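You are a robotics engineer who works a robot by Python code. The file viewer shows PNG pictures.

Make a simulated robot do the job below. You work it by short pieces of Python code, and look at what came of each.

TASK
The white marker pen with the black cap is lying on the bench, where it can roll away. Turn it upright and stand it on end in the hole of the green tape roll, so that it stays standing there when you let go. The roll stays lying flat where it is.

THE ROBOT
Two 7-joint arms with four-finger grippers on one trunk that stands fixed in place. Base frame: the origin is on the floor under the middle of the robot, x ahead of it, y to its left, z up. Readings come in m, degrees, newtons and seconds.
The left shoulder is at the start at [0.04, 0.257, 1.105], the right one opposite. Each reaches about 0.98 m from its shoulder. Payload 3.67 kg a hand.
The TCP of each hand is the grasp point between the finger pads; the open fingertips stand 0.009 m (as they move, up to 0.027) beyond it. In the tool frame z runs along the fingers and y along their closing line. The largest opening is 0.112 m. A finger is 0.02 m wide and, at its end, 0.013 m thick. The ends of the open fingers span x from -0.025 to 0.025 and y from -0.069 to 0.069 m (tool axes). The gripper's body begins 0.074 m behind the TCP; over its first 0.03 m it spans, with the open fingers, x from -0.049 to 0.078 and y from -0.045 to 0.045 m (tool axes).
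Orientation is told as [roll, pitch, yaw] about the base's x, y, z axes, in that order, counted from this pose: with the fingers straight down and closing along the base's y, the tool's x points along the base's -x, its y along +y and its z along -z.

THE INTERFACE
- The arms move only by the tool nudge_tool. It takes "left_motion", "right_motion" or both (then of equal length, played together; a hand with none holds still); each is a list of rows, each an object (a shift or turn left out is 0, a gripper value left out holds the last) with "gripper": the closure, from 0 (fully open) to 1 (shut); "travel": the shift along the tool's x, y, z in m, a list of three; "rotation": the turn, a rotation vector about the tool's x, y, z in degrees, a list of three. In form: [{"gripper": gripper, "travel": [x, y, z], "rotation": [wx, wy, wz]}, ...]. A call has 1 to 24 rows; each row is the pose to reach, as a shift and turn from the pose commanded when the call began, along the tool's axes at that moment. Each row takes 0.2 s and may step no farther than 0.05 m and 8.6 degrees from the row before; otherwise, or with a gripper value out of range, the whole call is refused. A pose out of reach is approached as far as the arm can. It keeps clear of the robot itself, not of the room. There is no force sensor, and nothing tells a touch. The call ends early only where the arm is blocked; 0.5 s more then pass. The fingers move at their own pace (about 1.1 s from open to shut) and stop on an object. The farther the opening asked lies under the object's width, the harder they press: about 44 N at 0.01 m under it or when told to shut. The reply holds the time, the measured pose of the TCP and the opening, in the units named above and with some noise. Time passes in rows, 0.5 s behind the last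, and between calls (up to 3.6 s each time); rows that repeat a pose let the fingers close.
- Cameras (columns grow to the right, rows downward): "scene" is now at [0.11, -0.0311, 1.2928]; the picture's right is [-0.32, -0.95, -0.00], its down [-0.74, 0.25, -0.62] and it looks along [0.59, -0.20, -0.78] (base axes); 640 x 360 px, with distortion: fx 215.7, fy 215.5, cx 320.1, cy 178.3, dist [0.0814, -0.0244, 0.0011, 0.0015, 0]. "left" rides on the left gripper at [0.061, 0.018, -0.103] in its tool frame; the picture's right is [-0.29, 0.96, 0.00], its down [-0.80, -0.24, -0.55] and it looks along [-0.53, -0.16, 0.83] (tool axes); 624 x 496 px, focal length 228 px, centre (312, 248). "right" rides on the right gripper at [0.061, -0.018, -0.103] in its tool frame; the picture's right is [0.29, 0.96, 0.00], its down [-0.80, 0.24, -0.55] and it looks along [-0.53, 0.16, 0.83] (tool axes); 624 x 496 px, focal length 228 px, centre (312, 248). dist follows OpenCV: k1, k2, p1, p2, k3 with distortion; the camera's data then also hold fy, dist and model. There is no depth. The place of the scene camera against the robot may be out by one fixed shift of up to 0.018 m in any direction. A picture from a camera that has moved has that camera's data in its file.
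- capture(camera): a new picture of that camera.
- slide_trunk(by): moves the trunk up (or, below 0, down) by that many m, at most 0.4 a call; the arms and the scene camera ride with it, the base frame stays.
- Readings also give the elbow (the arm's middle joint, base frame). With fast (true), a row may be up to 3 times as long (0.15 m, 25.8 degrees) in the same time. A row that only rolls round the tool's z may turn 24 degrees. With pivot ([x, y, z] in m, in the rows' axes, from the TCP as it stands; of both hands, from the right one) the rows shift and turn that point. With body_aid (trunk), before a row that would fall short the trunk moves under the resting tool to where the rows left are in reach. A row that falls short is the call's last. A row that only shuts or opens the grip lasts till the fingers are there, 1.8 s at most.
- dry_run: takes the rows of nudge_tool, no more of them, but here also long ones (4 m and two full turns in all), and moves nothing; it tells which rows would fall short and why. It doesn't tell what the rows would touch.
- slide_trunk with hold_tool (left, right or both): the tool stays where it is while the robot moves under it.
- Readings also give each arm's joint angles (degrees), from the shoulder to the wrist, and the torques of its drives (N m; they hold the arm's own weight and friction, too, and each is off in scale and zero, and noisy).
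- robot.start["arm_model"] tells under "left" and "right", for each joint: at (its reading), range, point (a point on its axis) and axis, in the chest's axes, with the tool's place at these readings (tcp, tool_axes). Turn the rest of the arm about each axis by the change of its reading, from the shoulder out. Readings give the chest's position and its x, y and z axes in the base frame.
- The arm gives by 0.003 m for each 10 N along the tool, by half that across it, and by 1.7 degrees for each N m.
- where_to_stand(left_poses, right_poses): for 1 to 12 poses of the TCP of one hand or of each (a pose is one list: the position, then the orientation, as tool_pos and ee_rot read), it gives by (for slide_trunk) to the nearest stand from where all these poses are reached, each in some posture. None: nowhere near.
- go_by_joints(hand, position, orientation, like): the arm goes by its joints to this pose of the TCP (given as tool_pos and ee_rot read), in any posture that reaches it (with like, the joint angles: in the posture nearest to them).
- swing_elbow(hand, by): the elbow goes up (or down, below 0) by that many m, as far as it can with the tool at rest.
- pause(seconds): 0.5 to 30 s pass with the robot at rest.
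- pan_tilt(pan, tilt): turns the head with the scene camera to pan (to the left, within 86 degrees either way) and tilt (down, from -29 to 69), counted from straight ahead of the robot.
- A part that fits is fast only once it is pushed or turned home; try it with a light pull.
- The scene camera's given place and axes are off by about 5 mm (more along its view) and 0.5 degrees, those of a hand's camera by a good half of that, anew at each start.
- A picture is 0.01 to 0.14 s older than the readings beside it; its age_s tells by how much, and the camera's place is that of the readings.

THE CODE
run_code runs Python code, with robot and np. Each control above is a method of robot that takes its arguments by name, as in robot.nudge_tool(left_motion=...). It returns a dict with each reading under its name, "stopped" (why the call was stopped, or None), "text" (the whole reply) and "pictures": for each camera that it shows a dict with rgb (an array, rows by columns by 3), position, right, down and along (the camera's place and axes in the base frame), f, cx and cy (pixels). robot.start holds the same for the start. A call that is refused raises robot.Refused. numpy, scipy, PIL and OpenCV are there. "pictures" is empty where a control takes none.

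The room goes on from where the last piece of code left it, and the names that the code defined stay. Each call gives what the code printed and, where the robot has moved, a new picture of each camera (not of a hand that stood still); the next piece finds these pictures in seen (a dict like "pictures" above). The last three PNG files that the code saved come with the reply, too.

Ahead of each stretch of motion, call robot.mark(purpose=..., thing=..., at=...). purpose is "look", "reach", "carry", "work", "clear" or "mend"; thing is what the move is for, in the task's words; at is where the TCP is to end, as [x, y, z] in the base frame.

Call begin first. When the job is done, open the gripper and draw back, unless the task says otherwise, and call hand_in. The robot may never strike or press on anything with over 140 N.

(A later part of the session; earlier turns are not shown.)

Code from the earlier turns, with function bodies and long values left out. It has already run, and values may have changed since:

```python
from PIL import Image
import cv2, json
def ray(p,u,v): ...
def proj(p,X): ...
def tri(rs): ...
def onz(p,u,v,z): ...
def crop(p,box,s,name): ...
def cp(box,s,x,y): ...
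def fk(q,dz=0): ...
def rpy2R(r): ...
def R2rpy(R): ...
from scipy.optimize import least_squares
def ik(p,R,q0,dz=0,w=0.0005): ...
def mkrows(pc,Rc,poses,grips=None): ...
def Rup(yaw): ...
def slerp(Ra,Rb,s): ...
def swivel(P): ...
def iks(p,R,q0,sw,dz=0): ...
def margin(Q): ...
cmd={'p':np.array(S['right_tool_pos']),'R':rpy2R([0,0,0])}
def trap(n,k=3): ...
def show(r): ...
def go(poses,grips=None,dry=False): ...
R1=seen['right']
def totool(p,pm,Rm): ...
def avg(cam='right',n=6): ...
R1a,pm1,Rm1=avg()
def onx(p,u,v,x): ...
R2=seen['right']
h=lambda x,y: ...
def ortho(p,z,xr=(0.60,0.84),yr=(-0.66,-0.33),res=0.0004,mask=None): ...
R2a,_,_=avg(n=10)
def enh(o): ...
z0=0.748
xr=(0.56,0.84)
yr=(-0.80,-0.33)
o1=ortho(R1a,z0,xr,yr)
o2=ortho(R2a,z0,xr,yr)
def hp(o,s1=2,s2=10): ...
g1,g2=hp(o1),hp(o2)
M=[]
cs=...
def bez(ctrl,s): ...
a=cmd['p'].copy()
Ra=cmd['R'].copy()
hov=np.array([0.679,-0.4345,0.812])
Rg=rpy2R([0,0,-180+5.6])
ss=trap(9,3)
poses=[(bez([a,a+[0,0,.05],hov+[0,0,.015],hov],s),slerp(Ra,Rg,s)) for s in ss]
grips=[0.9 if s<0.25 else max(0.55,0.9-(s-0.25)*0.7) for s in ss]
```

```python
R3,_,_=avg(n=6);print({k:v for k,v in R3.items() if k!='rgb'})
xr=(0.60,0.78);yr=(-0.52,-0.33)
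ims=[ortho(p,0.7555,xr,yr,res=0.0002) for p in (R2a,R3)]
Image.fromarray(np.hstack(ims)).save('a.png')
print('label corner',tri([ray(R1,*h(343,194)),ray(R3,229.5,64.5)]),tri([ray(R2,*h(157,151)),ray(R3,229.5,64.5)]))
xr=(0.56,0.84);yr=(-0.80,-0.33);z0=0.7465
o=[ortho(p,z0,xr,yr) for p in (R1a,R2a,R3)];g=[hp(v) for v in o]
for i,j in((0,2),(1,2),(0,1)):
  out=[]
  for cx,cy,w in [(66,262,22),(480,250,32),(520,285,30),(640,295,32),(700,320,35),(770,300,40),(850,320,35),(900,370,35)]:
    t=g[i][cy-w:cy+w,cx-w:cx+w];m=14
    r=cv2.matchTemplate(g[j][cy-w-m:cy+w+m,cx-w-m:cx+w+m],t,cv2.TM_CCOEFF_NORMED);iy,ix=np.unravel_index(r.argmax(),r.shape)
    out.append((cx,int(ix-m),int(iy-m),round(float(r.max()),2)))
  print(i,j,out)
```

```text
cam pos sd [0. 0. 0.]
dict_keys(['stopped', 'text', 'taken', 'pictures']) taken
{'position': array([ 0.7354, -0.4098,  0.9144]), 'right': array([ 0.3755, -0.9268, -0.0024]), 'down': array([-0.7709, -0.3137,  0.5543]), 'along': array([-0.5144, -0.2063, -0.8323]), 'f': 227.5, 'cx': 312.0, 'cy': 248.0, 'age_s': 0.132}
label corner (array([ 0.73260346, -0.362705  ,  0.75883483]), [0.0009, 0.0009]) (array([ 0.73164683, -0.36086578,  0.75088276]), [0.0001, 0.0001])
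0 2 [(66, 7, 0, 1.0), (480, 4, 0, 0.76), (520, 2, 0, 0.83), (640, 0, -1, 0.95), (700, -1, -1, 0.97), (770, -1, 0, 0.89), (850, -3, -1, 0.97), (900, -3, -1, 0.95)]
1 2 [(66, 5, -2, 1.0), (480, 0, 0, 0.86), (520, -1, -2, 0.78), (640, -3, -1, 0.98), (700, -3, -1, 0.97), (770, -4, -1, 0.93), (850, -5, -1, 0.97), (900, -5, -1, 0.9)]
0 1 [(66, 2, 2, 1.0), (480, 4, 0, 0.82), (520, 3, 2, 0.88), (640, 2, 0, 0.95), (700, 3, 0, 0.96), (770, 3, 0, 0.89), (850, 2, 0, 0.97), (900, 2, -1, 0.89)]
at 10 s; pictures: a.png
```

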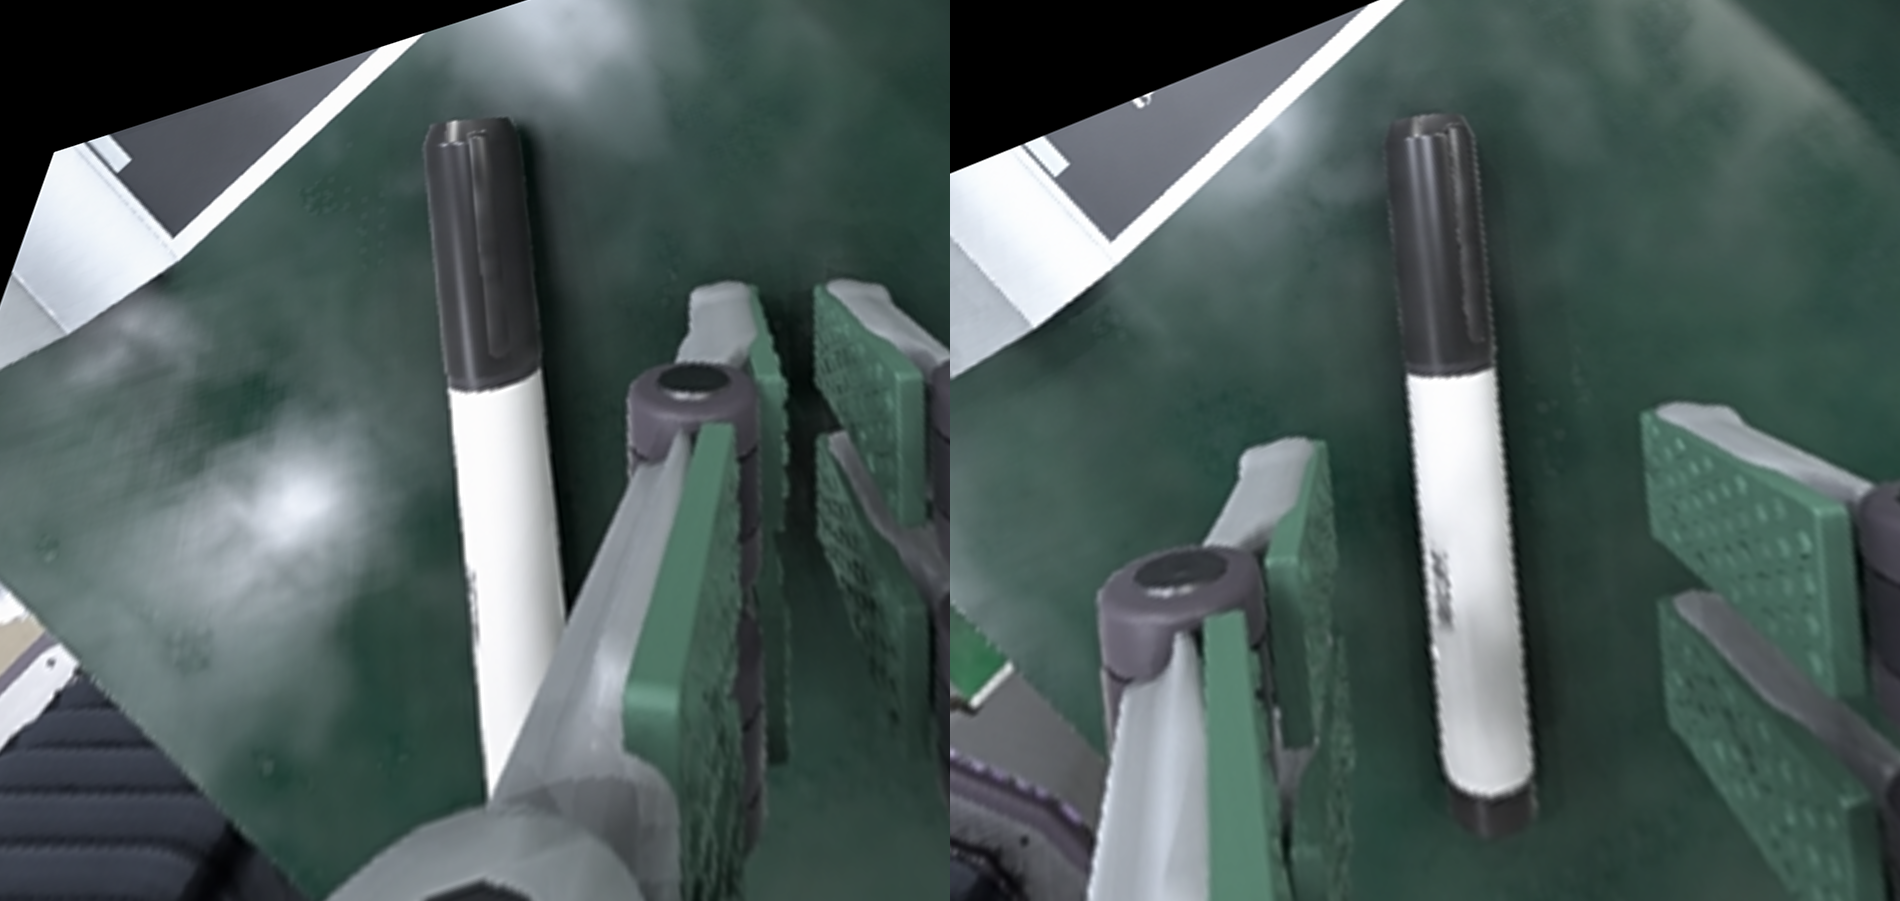

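```python
a=cmd['p'].copy();Ra=cmd['R'].copy()
pg=np.array([0.679,-0.4342,0.7718]);Rg=rpy2R([0,0,-174.5])
ss=trap(6,3)
poses=[(a+(pg-a)*s,slerp(Ra,Rg,s)) for s in ss];grips=[0.55+0.1*s for s in ss]
for g_ in (0.68,0.74,0.80,0.85,0.88):
    poses.append((pg,Rg));grips.append(g_)
robot.mark(purpose='mend',thing='white marker pen',at=[0.677,-0.433,0.772])
r4=go(poses,grips)
```

```text
stopped None
clock 14.0
right_tool_pos [0.6775, -0.4331, 0.7772]
right_ee_rot [0.0, 0.0, -174.4]
right_grip_width 0.0164
right_joint angles [82.2, -20.0, 92.0, 66.1, -85.0, -82.6, 127.8]
right_joint torques [24.03, -0.56, -8.44, 0.04, 0.1, 0.5, -0.17]
right_elbow [0.3769, -0.1665, 1.0544]
chest position [0.0045, 0.0004, 1.1015]
err mm [-1.5  1.1  5.4] deg [0.  0.  0.1]
at 14 s; pictures: scene, right
```

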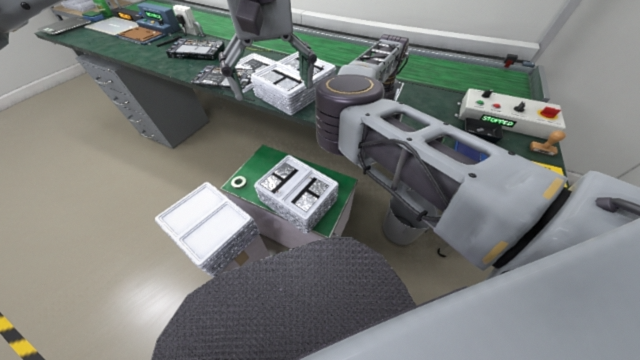

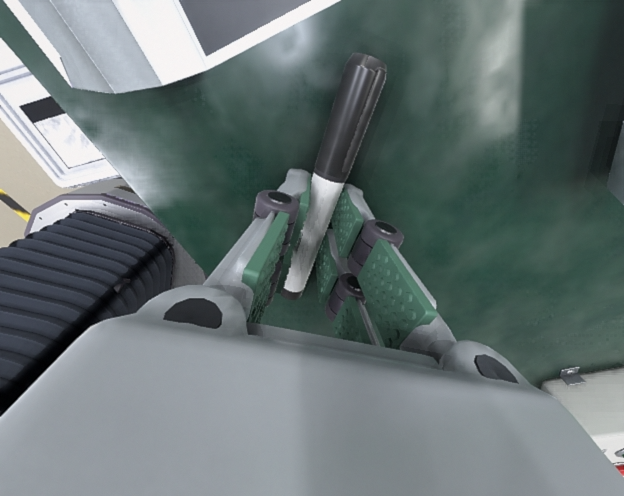

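```python
R4,_,_=avg(n=6);print({k:v for k,v in R4.items() if k!='rgb'})
crop(R4,(240,40,420,320),5,'a.png')
def carry(yawp,n=22,zhov=0.85,off=0.017):
    Rp=Rup(yawp);b=np.array([0.5216,-0.5732,zhov])-off*Rp[:,2]
    a=cmd['p'].copy();Ra=cmd['R'].copy();poses=[]
    for s in trap(n,4):
        p=bez([a,a+[0,0,.13],b+[0,0,.06],b],s)
        t=np.clip((s-0.1)/0.85,0,1);t=t*t*(3-2*t)*0.5+0.5*t
        poses.append((p,slerp(Ra,Rp,t)))
    return poses
for yawp in(-15,-25,-35,-45):
    poses=carry(yawp);b,Rp=poses[-1]
    print(yawp,go(poses+[(b-[0,0,.04],Rp),(b-[0,0,.03]-0.07*Rp[:,2],Rp)],dry=True)['text'])
```

```text
cam pos sd [0. 0. 0.]
dict_keys(['stopped', 'text', 'taken', 'pictures']) taken
{'position': array([ 0.7366, -0.4086,  0.8802]), 'right': array([ 0.3786, -0.9256, -0.0019]), 'down': array([-0.7697, -0.316 ,  0.5547]), 'along': array([-0.514 , -0.2085, -0.832 ]), 'f': 227.5, 'cx': 312.0, 'cy': 248.0, 'age_s': 0.136}
-15 every row is in reach
-25 every row is in reach
-35 right hand would fall short: row 17, 18, 19, 20, 21, 22, 23, 24 (row 17: the arm would meet the robot's body; short by 0.006 m and 3.0 degrees; another posture of the arm reaches the last pose; with body_aid the robot looks for a place from which the rows are in reach)
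-45 right hand would fall short: row 15, 16, 17, 18, 19, 20, 21, 22, 23, 24 (row 15: the arm would meet the robot's body; short by 0.014 m and 7.0 degrees; another posture of the arm reaches the last pose; with body_aid the robot looks for a place from which the rows are in reach)
at 14 s; pictures: scene, a.png
```

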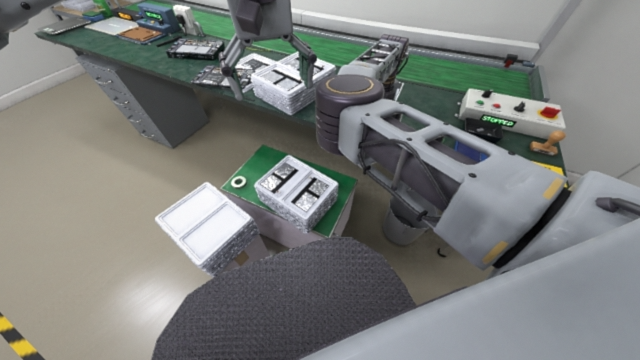

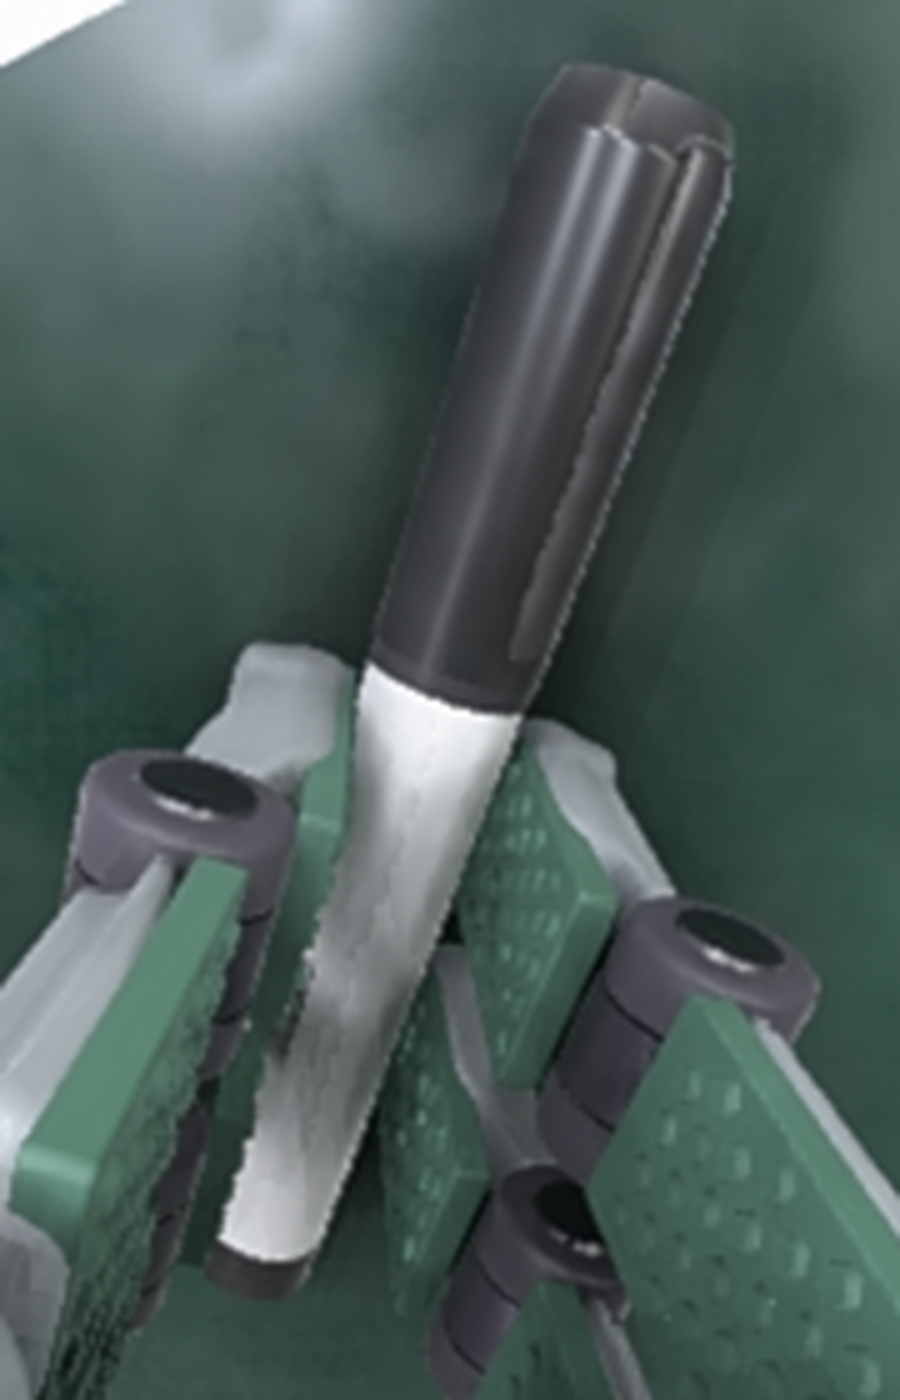

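```python
poses=carry(-25,n=24,zhov=0.85)
d=go(poses,dry=True);print(d['text'])
if d['text'].startswith('every row'):
    robot.mark(purpose='carry',thing='white marker pen',at=[float(v) for v in poses[-1][0]])
    r5=go(poses)
```

```text
every row is in reach
stopped None
clock 22.1
right_tool_pos [0.5057, -0.5632, 0.8525]
right_ee_rot [-12.8, 89.8, 142.2]
right_grip_width 0.0164
right_joint angles [-13.3, -5.2, 36.2, 122.7, 32.8, -21.2, 152.8]
right_joint torques [7.04, 4.7, 1.38, 12.37, 0.23, 1.47, -0.18]
right_elbow [-0.0166, -0.2442, 0.7575]
chest position [0.0036, -0.0008, 1.1042]
err mm [-0.5  2.8  2.5] deg [ 0.12  0.16 -0.  ]
at 22 s; pictures: scene, right
```

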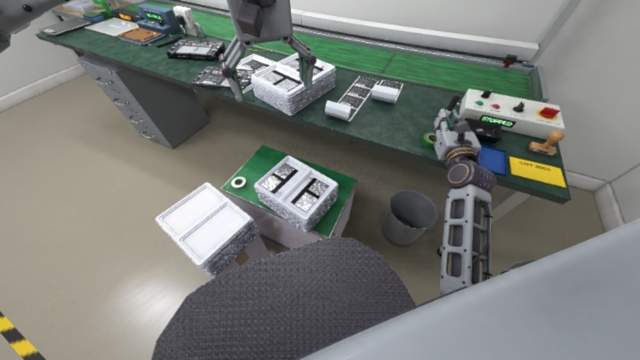

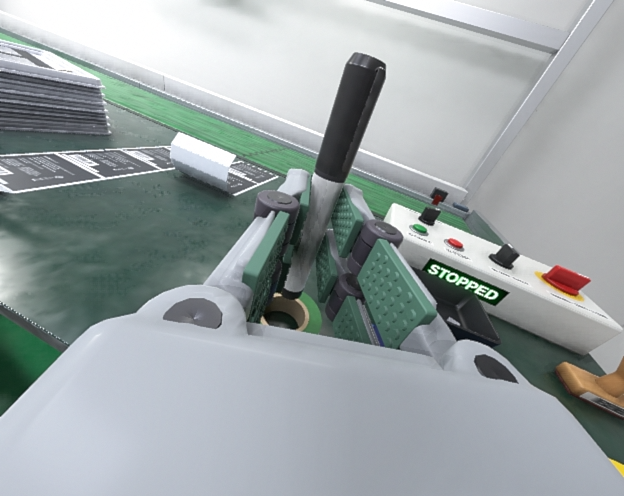

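```python
R5,_,_=avg(n=8);print({k:v for k,v in R5.items() if k!='rgb'})
L5,_,_=avg('left',n=8);print({k:v for k,v in L5.items() if k!='rgb'})
crop(R5,(250,260,340,340),12,'a.png')
crop(L5,(0,170,130,280),9,'b.png')
crop(R5,(240,40,420,320),5,'c.png')
```

```text
cam pos sd [0. 0. 0.]
dict_keys(['stopped', 'text', 'taken', 'pictures']) taken
{'position': array([ 0.4185, -0.5033,  0.9127]), 'right': array([-0.4042, -0.8684,  0.2869]), 'down': array([-0.6048,  0.0185, -0.7962]), 'along': array([ 0.6862, -0.4953, -0.5328]), 'f': 227.5, 'cx': 312.0, 'cy': 248.0, 'age_s': 0.114}
cam pos sd [0. 0. 0.]
dict_keys(['stopped', 'text', 'taken', 'pictures']) taken
{'position': array([ 0.4427, -0.0538,  1.166 ]), 'right': array([0.2871, 0.9579, 0.0021]), 'down': array([ 0.7991, -0.2408,  0.5508]), 'along': array([ 0.5282, -0.1565, -0.8346]), 'f': 227.5, 'cx': 312.0, 'cy': 248.0, 'age_s': 0.113}
at 22 s; pictures: a.png, b.png, c.png
```

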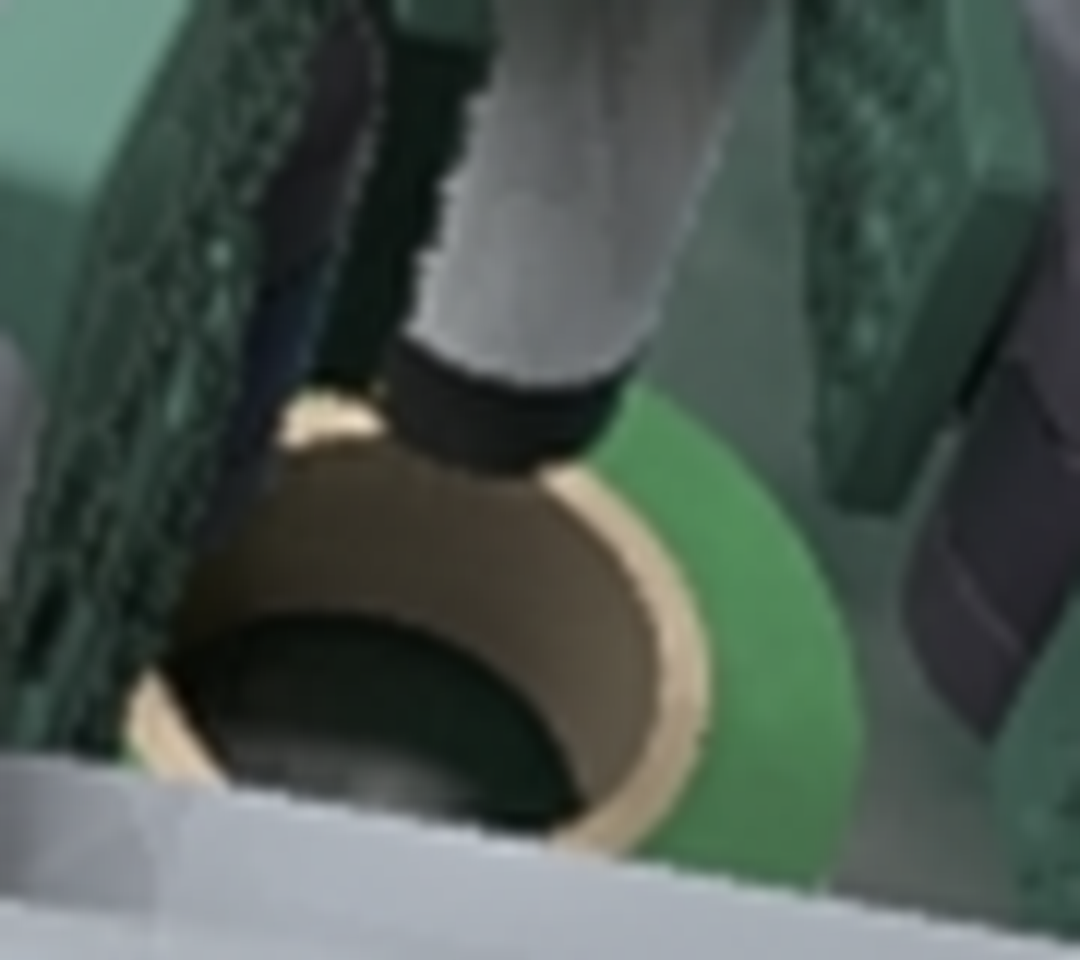

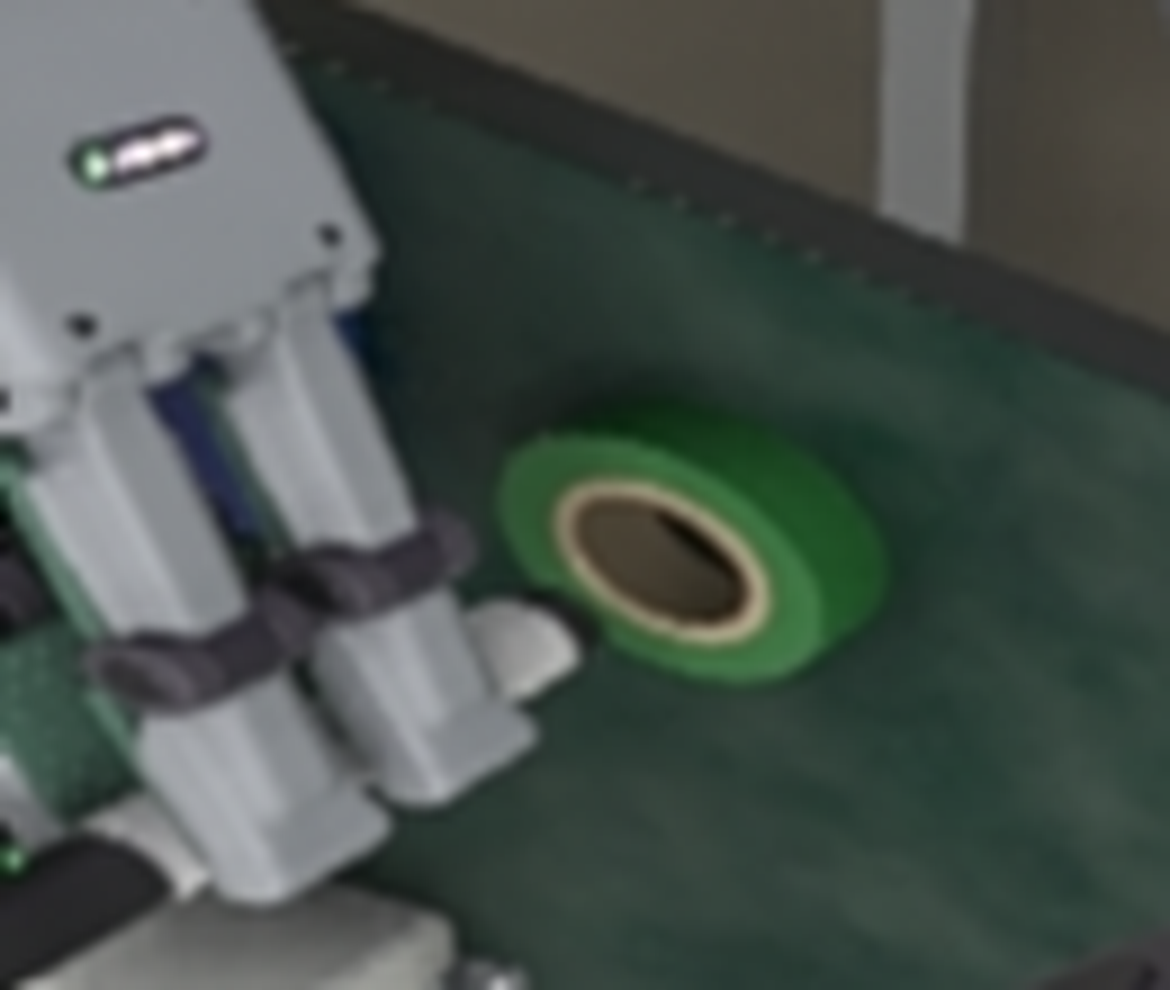

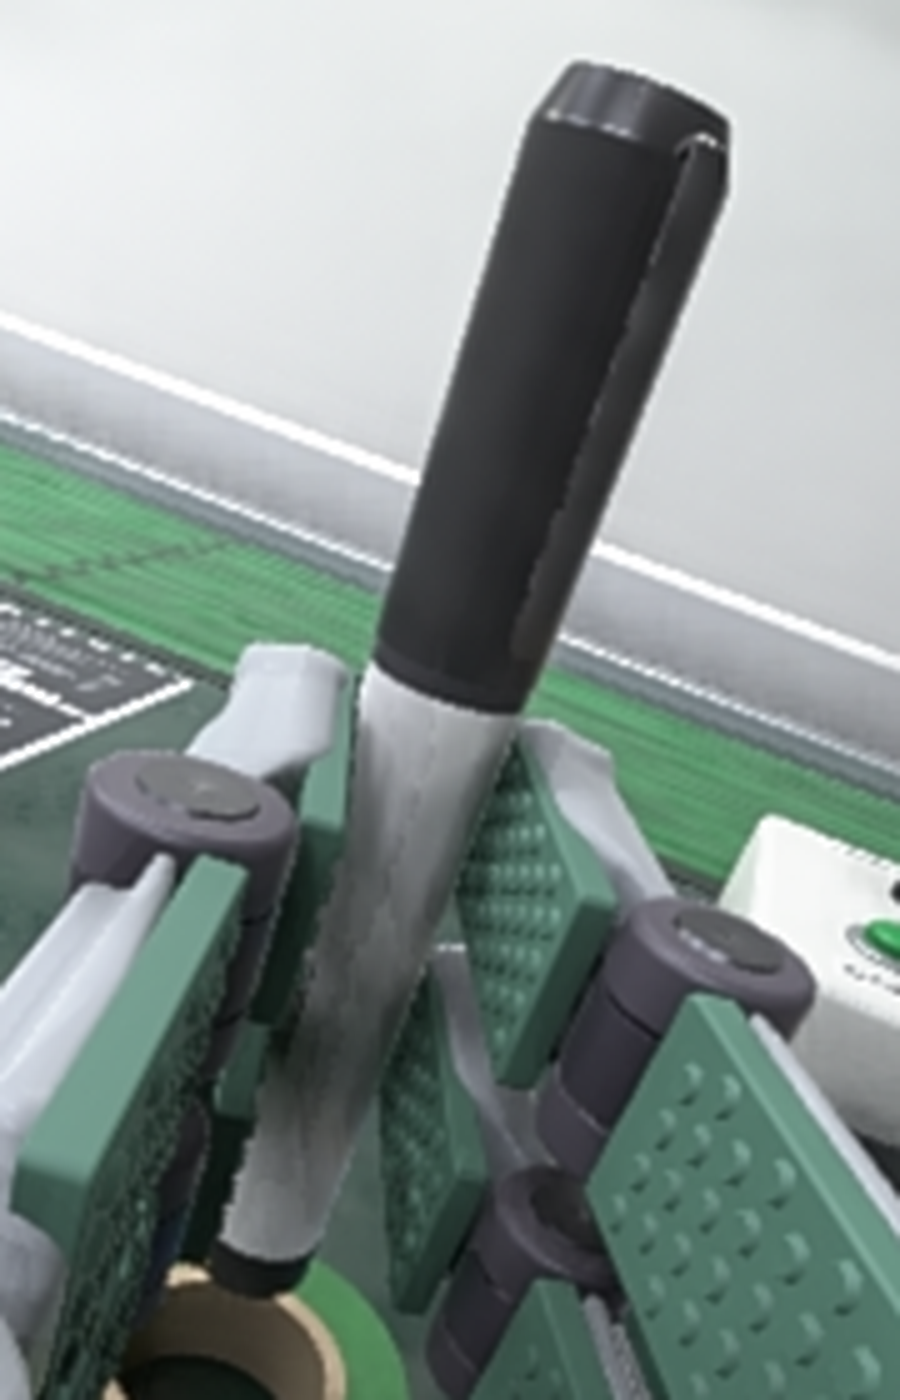

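```python
bE=(250,260);bF=(0,170)
def fitc(p,uvs,z):
    X=np.array([onz(p,*uv,z)[:2] for uv in uvs])
    r=least_squares(lambda v:np.linalg.norm(X-v[:2],axis=1)-v[2],[*X.mean(0),0.01]);return r.x.round(4),np.abs(r.fun).max().round(4)
rim=[cp(bE,12,*a) for a in[(290,447),(380,437),(540,482),(610,550),(655,640),(650,740),(600,808),(555,832),(222,780),(165,690)]]
bot=[cp(bE,12,*a) for a in[(175,665),(250,622),(330,613),(420,628),(500,675),(560,745),(585,805)]]
out=[cp(bE,12,*a) for a in[(645,385),(740,460),(815,570),(860,700),(850,820),(825,880)]]
for z in(0.767,0.769,0.771): print('rim',z,fitc(R5,rim,z),'outer',fitc(R5,out,z))
for z in(0.746,0.748,0.750,0.752): print('bottom',z,fitc(R5,bot,z))
tail=[cp(bE,12,*a) for a in[(385,400),(400,435),(440,462),(500,477),(555,467),(595,445),(615,415)]]
wh=[cp(bE,12,*a) for a in[(408,332),(440,358),(490,381),(545,388),(600,375),(640,345)]]
for z in(0.788,0.791,0.794): print('tail',z,fitc(R5,tail,z),'white end',fitc(R5,wh,z+0.006))
# side view
print('hole L',onz(L5,*cp(bF,9,662,561),0.769))
print('tri hole',tri([ray(L5,*cp(bF,9,662,561)),ray(R5,*proj(R5,[*fitc(R5,rim,0.769)[0][:2],0.769])[0])]))
wc=fitc(R5,wh,0.797)[0]
print('tri white end',tri([ray(L5,*cp(bF,9,530,635)),ray(R5,*proj(R5,[wc[0],wc[1],0.797])[0])]))
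# pen silhouette planes in R5
bG=(240,40)
def plane(p,a,b):
    n=np.cross(ray(p,*a)[1],ray(p,*b)[1]);return n/np.linalg.norm(n)
nl=plane(R5,cp(bG,5,531,125),cp(bG,5,376,645));nr=plane(R5,cp(bG,5,513,735),cp(bE,12,645,340))
nl2=plane(R5,cp(bG,5,364,680),cp(bE,12,408,325))
for n in(nl,nl2,nr):print(n.round(4),np.degrees(np.arcsin(n[2])).round(2))
print('TCP from cam',np.array(R5['position'])-cmd['R']@np.array([0.061,-0.018,-0.103]),cmd['p'])
```

```text
rim 0.767 (array([ 0.5224, -0.5735,  0.0174]), np.float64(0.0002)) outer (array([ 0.5224, -0.5731,  0.0321]), np.float64(0.0002))
rim 0.769 (array([ 0.521 , -0.5725,  0.0172]), np.float64(0.0002)) outer (array([ 0.521 , -0.5721,  0.0317]), np.float64(0.0002))
rim 0.771 (array([ 0.5195, -0.5715,  0.017 ]), np.float64(0.0002)) outer (array([ 0.5196, -0.5712,  0.0312]), np.float64(0.0002))
bottom 0.746 (array([ 0.5234, -0.5743,  0.0174]), np.float64(0.0001))
bottom 0.748 (array([ 0.5222, -0.5735,  0.0172]), np.float64(0.0001))
bottom 0.75 (array([ 0.5209, -0.5726,  0.017 ]), np.float64(0.0001))
bottom 0.752 (array([ 0.5197, -0.5718,  0.0168]), np.float64(0.0001))
tail 0.788 (array([ 0.5252, -0.5751,  0.0079]), np.float64(0.0004)) white end (array([ 0.528 , -0.5761,  0.0089]), np.float64(0.0001))
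tail 0.791 (array([ 0.5226, -0.5734,  0.0077]), np.float64(0.0004)) white end (array([ 0.5252, -0.5743,  0.0087]), np.float64(0.0001))
tail 0.794 (array([ 0.5201, -0.5717,  0.0075]), np.float64(0.0003)) white end (array([ 0.5224, -0.5724,  0.0085]), np.float64(0.0001))
hole L [ 0.51968983 -0.57295692  0.769     ]
tri hole (array([ 0.51967738, -0.57160309,  0.77034608]), [0.0003, 0.0003])
tri white end (array([ 0.51946601, -0.57042521,  0.80267061]), [0.0004, 0.0004])
[ 4.975e-01  8.675e-01 -4.000e-04] -0.02
[ 0.4875  0.8724 -0.0359] -2.05
[0.612  0.7908 0.0029] 0.16
TCP from cam [ 0.50424257 -0.56314322  0.8517    ] [ 0.50619277 -0.56601549  0.85      ]
at 22 s; pictures: none, as the robot has not moved
```

```python
a=cmd['p'].copy();Rp=cmd['R'].copy()
pl=a+np.array([0.0004,-0.0008,-0.0452])
ss=[0.07,0.22,0.42,0.62,0.78,0.89,0.955,0.985,1.0]
poses=[(a+(pl-a)*np.array([min(1,2*s),min(1,2*s),s]),Rp) for s in ss]
d=go(poses,dry=True);print(d['text'])
if d['text'].startswith('every row'):
    robot.mark(purpose='carry',thing='white marker pen',at=[float(v) for v in pl])
    r6=go(poses)
    R6,_,_=avg(n=6);L6,_,_=avg('left',n=6);print(R6['position'])
    crop(R6,(250,240,350,330),11,'a.png');crop(L6,(0,170,130,280),9,'b.png')
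```

```text
every row is in reach
stopped None
clock 24.0
right_tool_pos [0.5045, -0.5655, 0.8072]
right_ee_rot [-25.2, 90.0, 129.9]
right_grip_width 0.0164
right_joint angles [-15.8, -3.7, 34.5, 117.1, 40.2, -14.2, 146.7]
right_joint torques [6.19, 5.79, 1.79, 11.7, 0.32, 1.44, -0.15]
right_elbow [-0.0296, -0.2517, 0.7578]
chest position [0.0035, -0.0008, 1.1043]
err mm [-2.1  1.3  2.4] deg [ 0.  -0.   0.1]
cam pos sd [0. 0. 0.]
dict_keys(['stopped', 'text', 'taken', 'pictures']) taken
cam pos sd [0. 0. 0.]
dict_keys(['stopped', 'text', 'taken', 'pictures']) taken
[ 0.4196 -0.5068  0.8683]
at 24 s; pictures: scene, right, a.png, b.png
```

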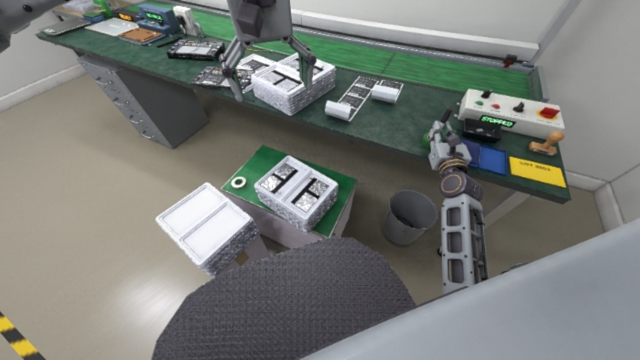

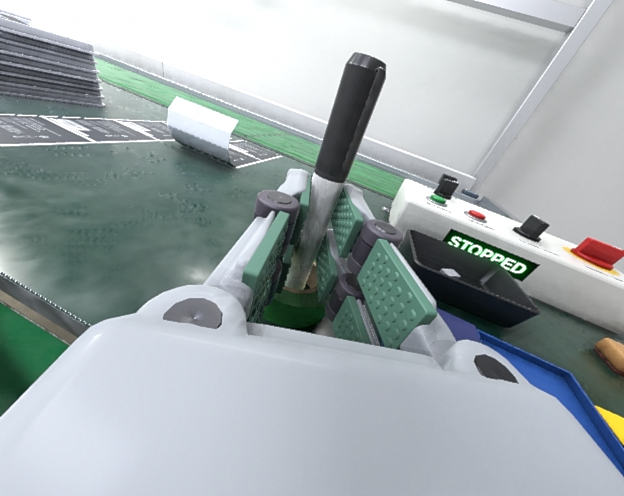

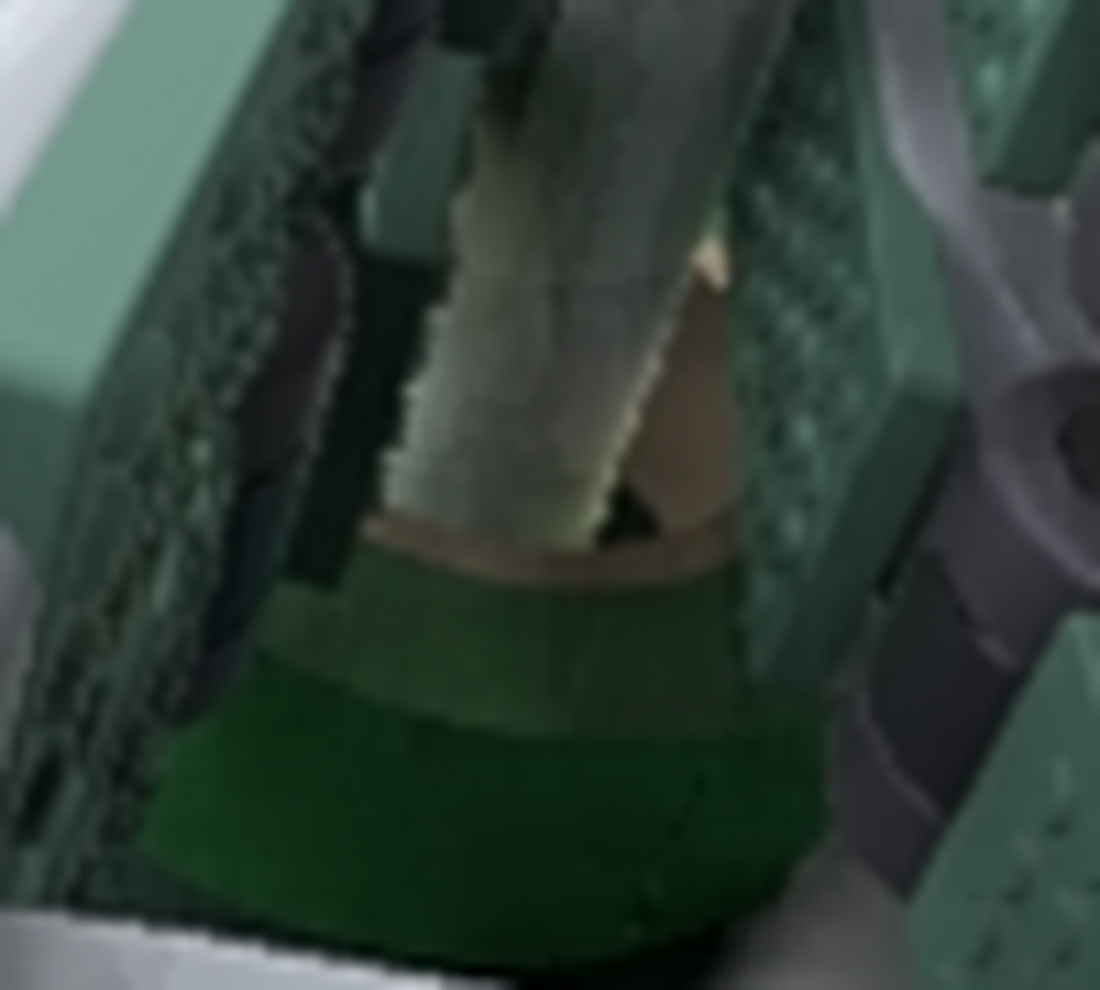

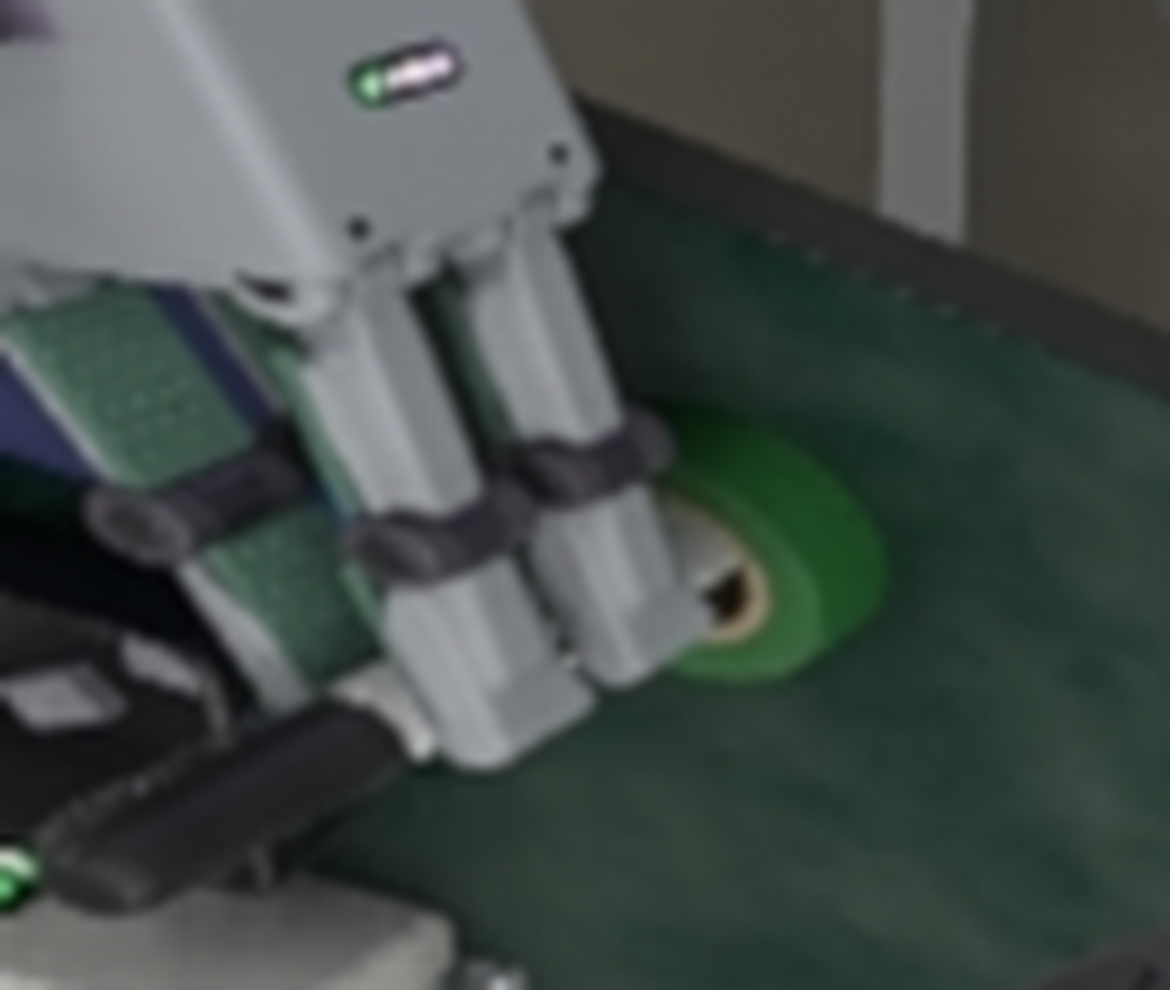

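```python
pl2=cmd['p']+np.array([0,0,-0.001])
poses=[(pl2,Rp)]*6;grips=[None,None,0.84,0.78,0.68,0.52]
robot.mark(purpose='clear',thing='white marker pen',at=[float(v) for v in pl2])
r7=go(poses,grips)
R7,_,_=avg(n=4);L7,_,_=avg('left',n=4)
crop(R7,(220,30,420,340),4,'a.png');crop(L7,(0,170,130,280),9,'b.png')
```

```text
stopped None
clock 25.8
right_tool_pos [0.505, -0.5671, 0.8055]
right_ee_rot [43.2, 89.5, -161.9]
right_grip_width 0.0539
right_joint angles [-15.9, -3.6, 34.4, 117.0, 40.2, -14.1, 146.5]
right_joint torques [6.92, 4.87, 1.95, 12.0, 0.19, 1.4, -0.17]
right_elbow [-0.0317, -0.2509, 0.7584]
chest position [0.0035, -0.0008, 1.1043]
err mm [-1.6 -0.3  1.7] deg [-0.16  0.48 -0.1 ]
cam pos sd [0. 0. 0.]
dict_keys(['stopped', 'text', 'taken', 'pictures']) taken
cam pos sd [0. 0. 0.]
dict_keys(['stopped', 'text', 'taken', 'pictures']) taken
at 26 s; pictures: scene, right, a.png, b.png
```

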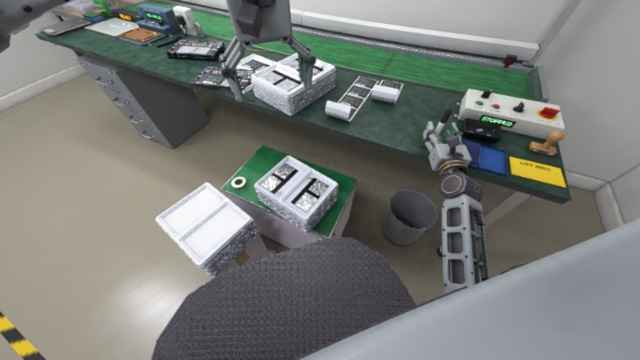

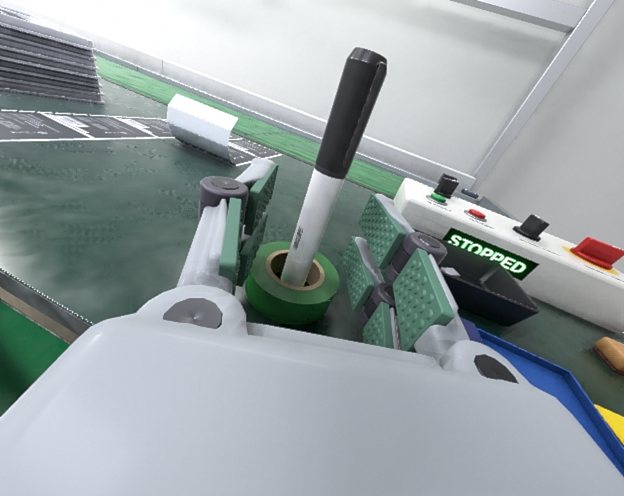

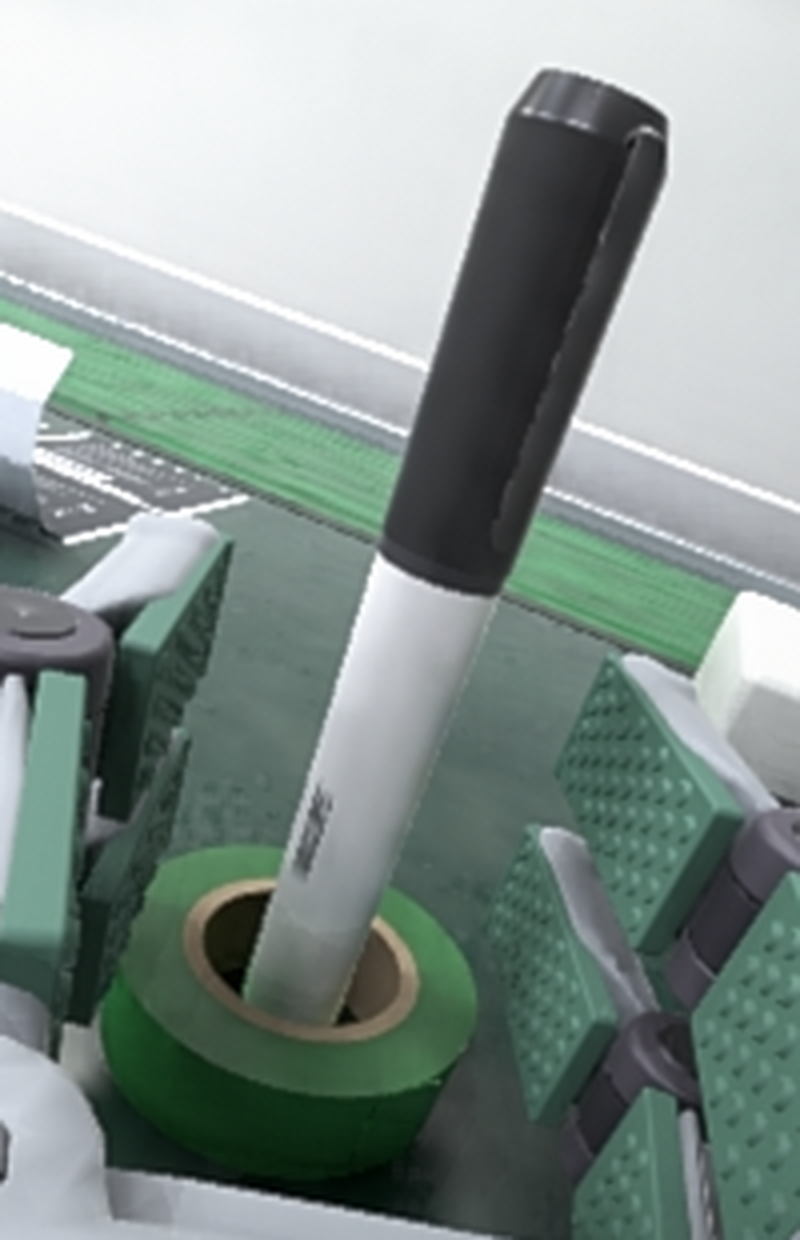

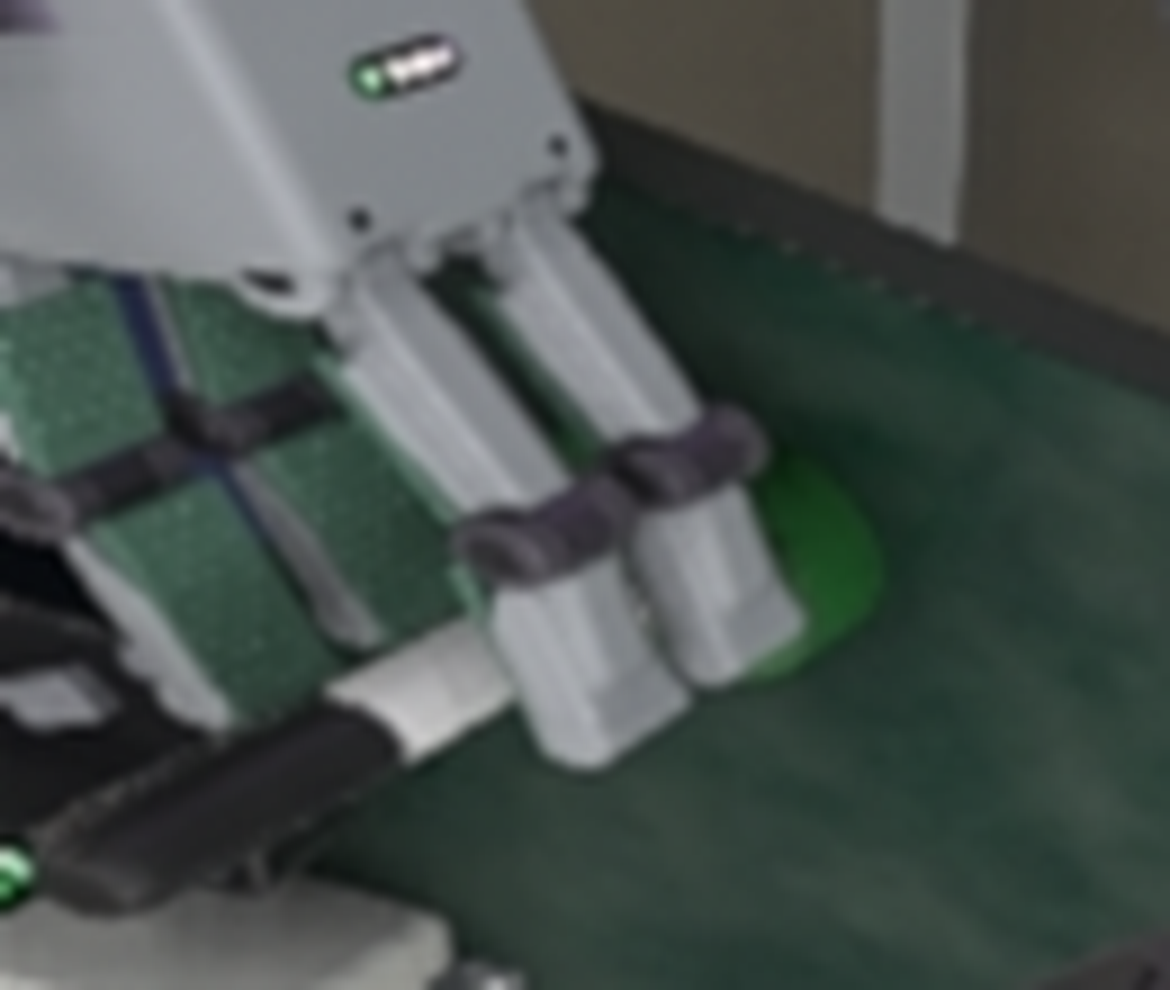

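```python
a=cmd['p'].copy();zt=Rp[:,2]
b=a-0.105*zt+np.array([0,-0.025,0.02])
ss=trap(9,3)
poses=[(bez([a,a-0.065*zt+np.array([0,0,0.006]),b],s),Rp) for s in ss]
grips=[0.52*(1-min(1,s*1.5)) if s>0.08 else None for s in ss]
d=go(poses,grips,dry=True);print(d['text'])
if d['text'].startswith('every row'):
    robot.mark(purpose='clear',thing='white marker pen',at=[float(v) for v in b])
    r8=go(poses,grips)
    R8,_,_=avg(n=4);L8,_,_=avg('left',n=4);S8=robot.capture(camera='scene')['pictures']['scene']
    crop(L8,(0,170,130,290),8,'b.png');crop(S8,(320,60,520,190),6,'a.png')
```

```text
every row is in reach
stopped None
clock 27.9
right_tool_pos [0.4099, -0.5466, 0.8264]
right_ee_rot [27.4, 89.8, -177.7]
right_grip_width 0.1113
right_joint angles [-33.7, -5.5, 35.4, 130.4, 46.6, -10.5, 148.8]
right_joint torques [0.13, 3.83, 3.84, 12.07, 0.27, 1.53, -0.12]
right_elbow [-0.1339, -0.2415, 0.7944]
chest position [0.0038, -0.001, 1.1036]
err mm [-1.5  0.8  2.6] deg [-0.01  0.2  -0.1 ]
cam pos sd [0. 0. 0.]
dict_keys(['stopped', 'text', 'taken', 'pictures']) taken
cam pos sd [0. 0. 0.]
dict_keys(['stopped', 'text', 'taken', 'pictures']) taken
at 28 s; pictures: scene, right, b.png, a.png
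```

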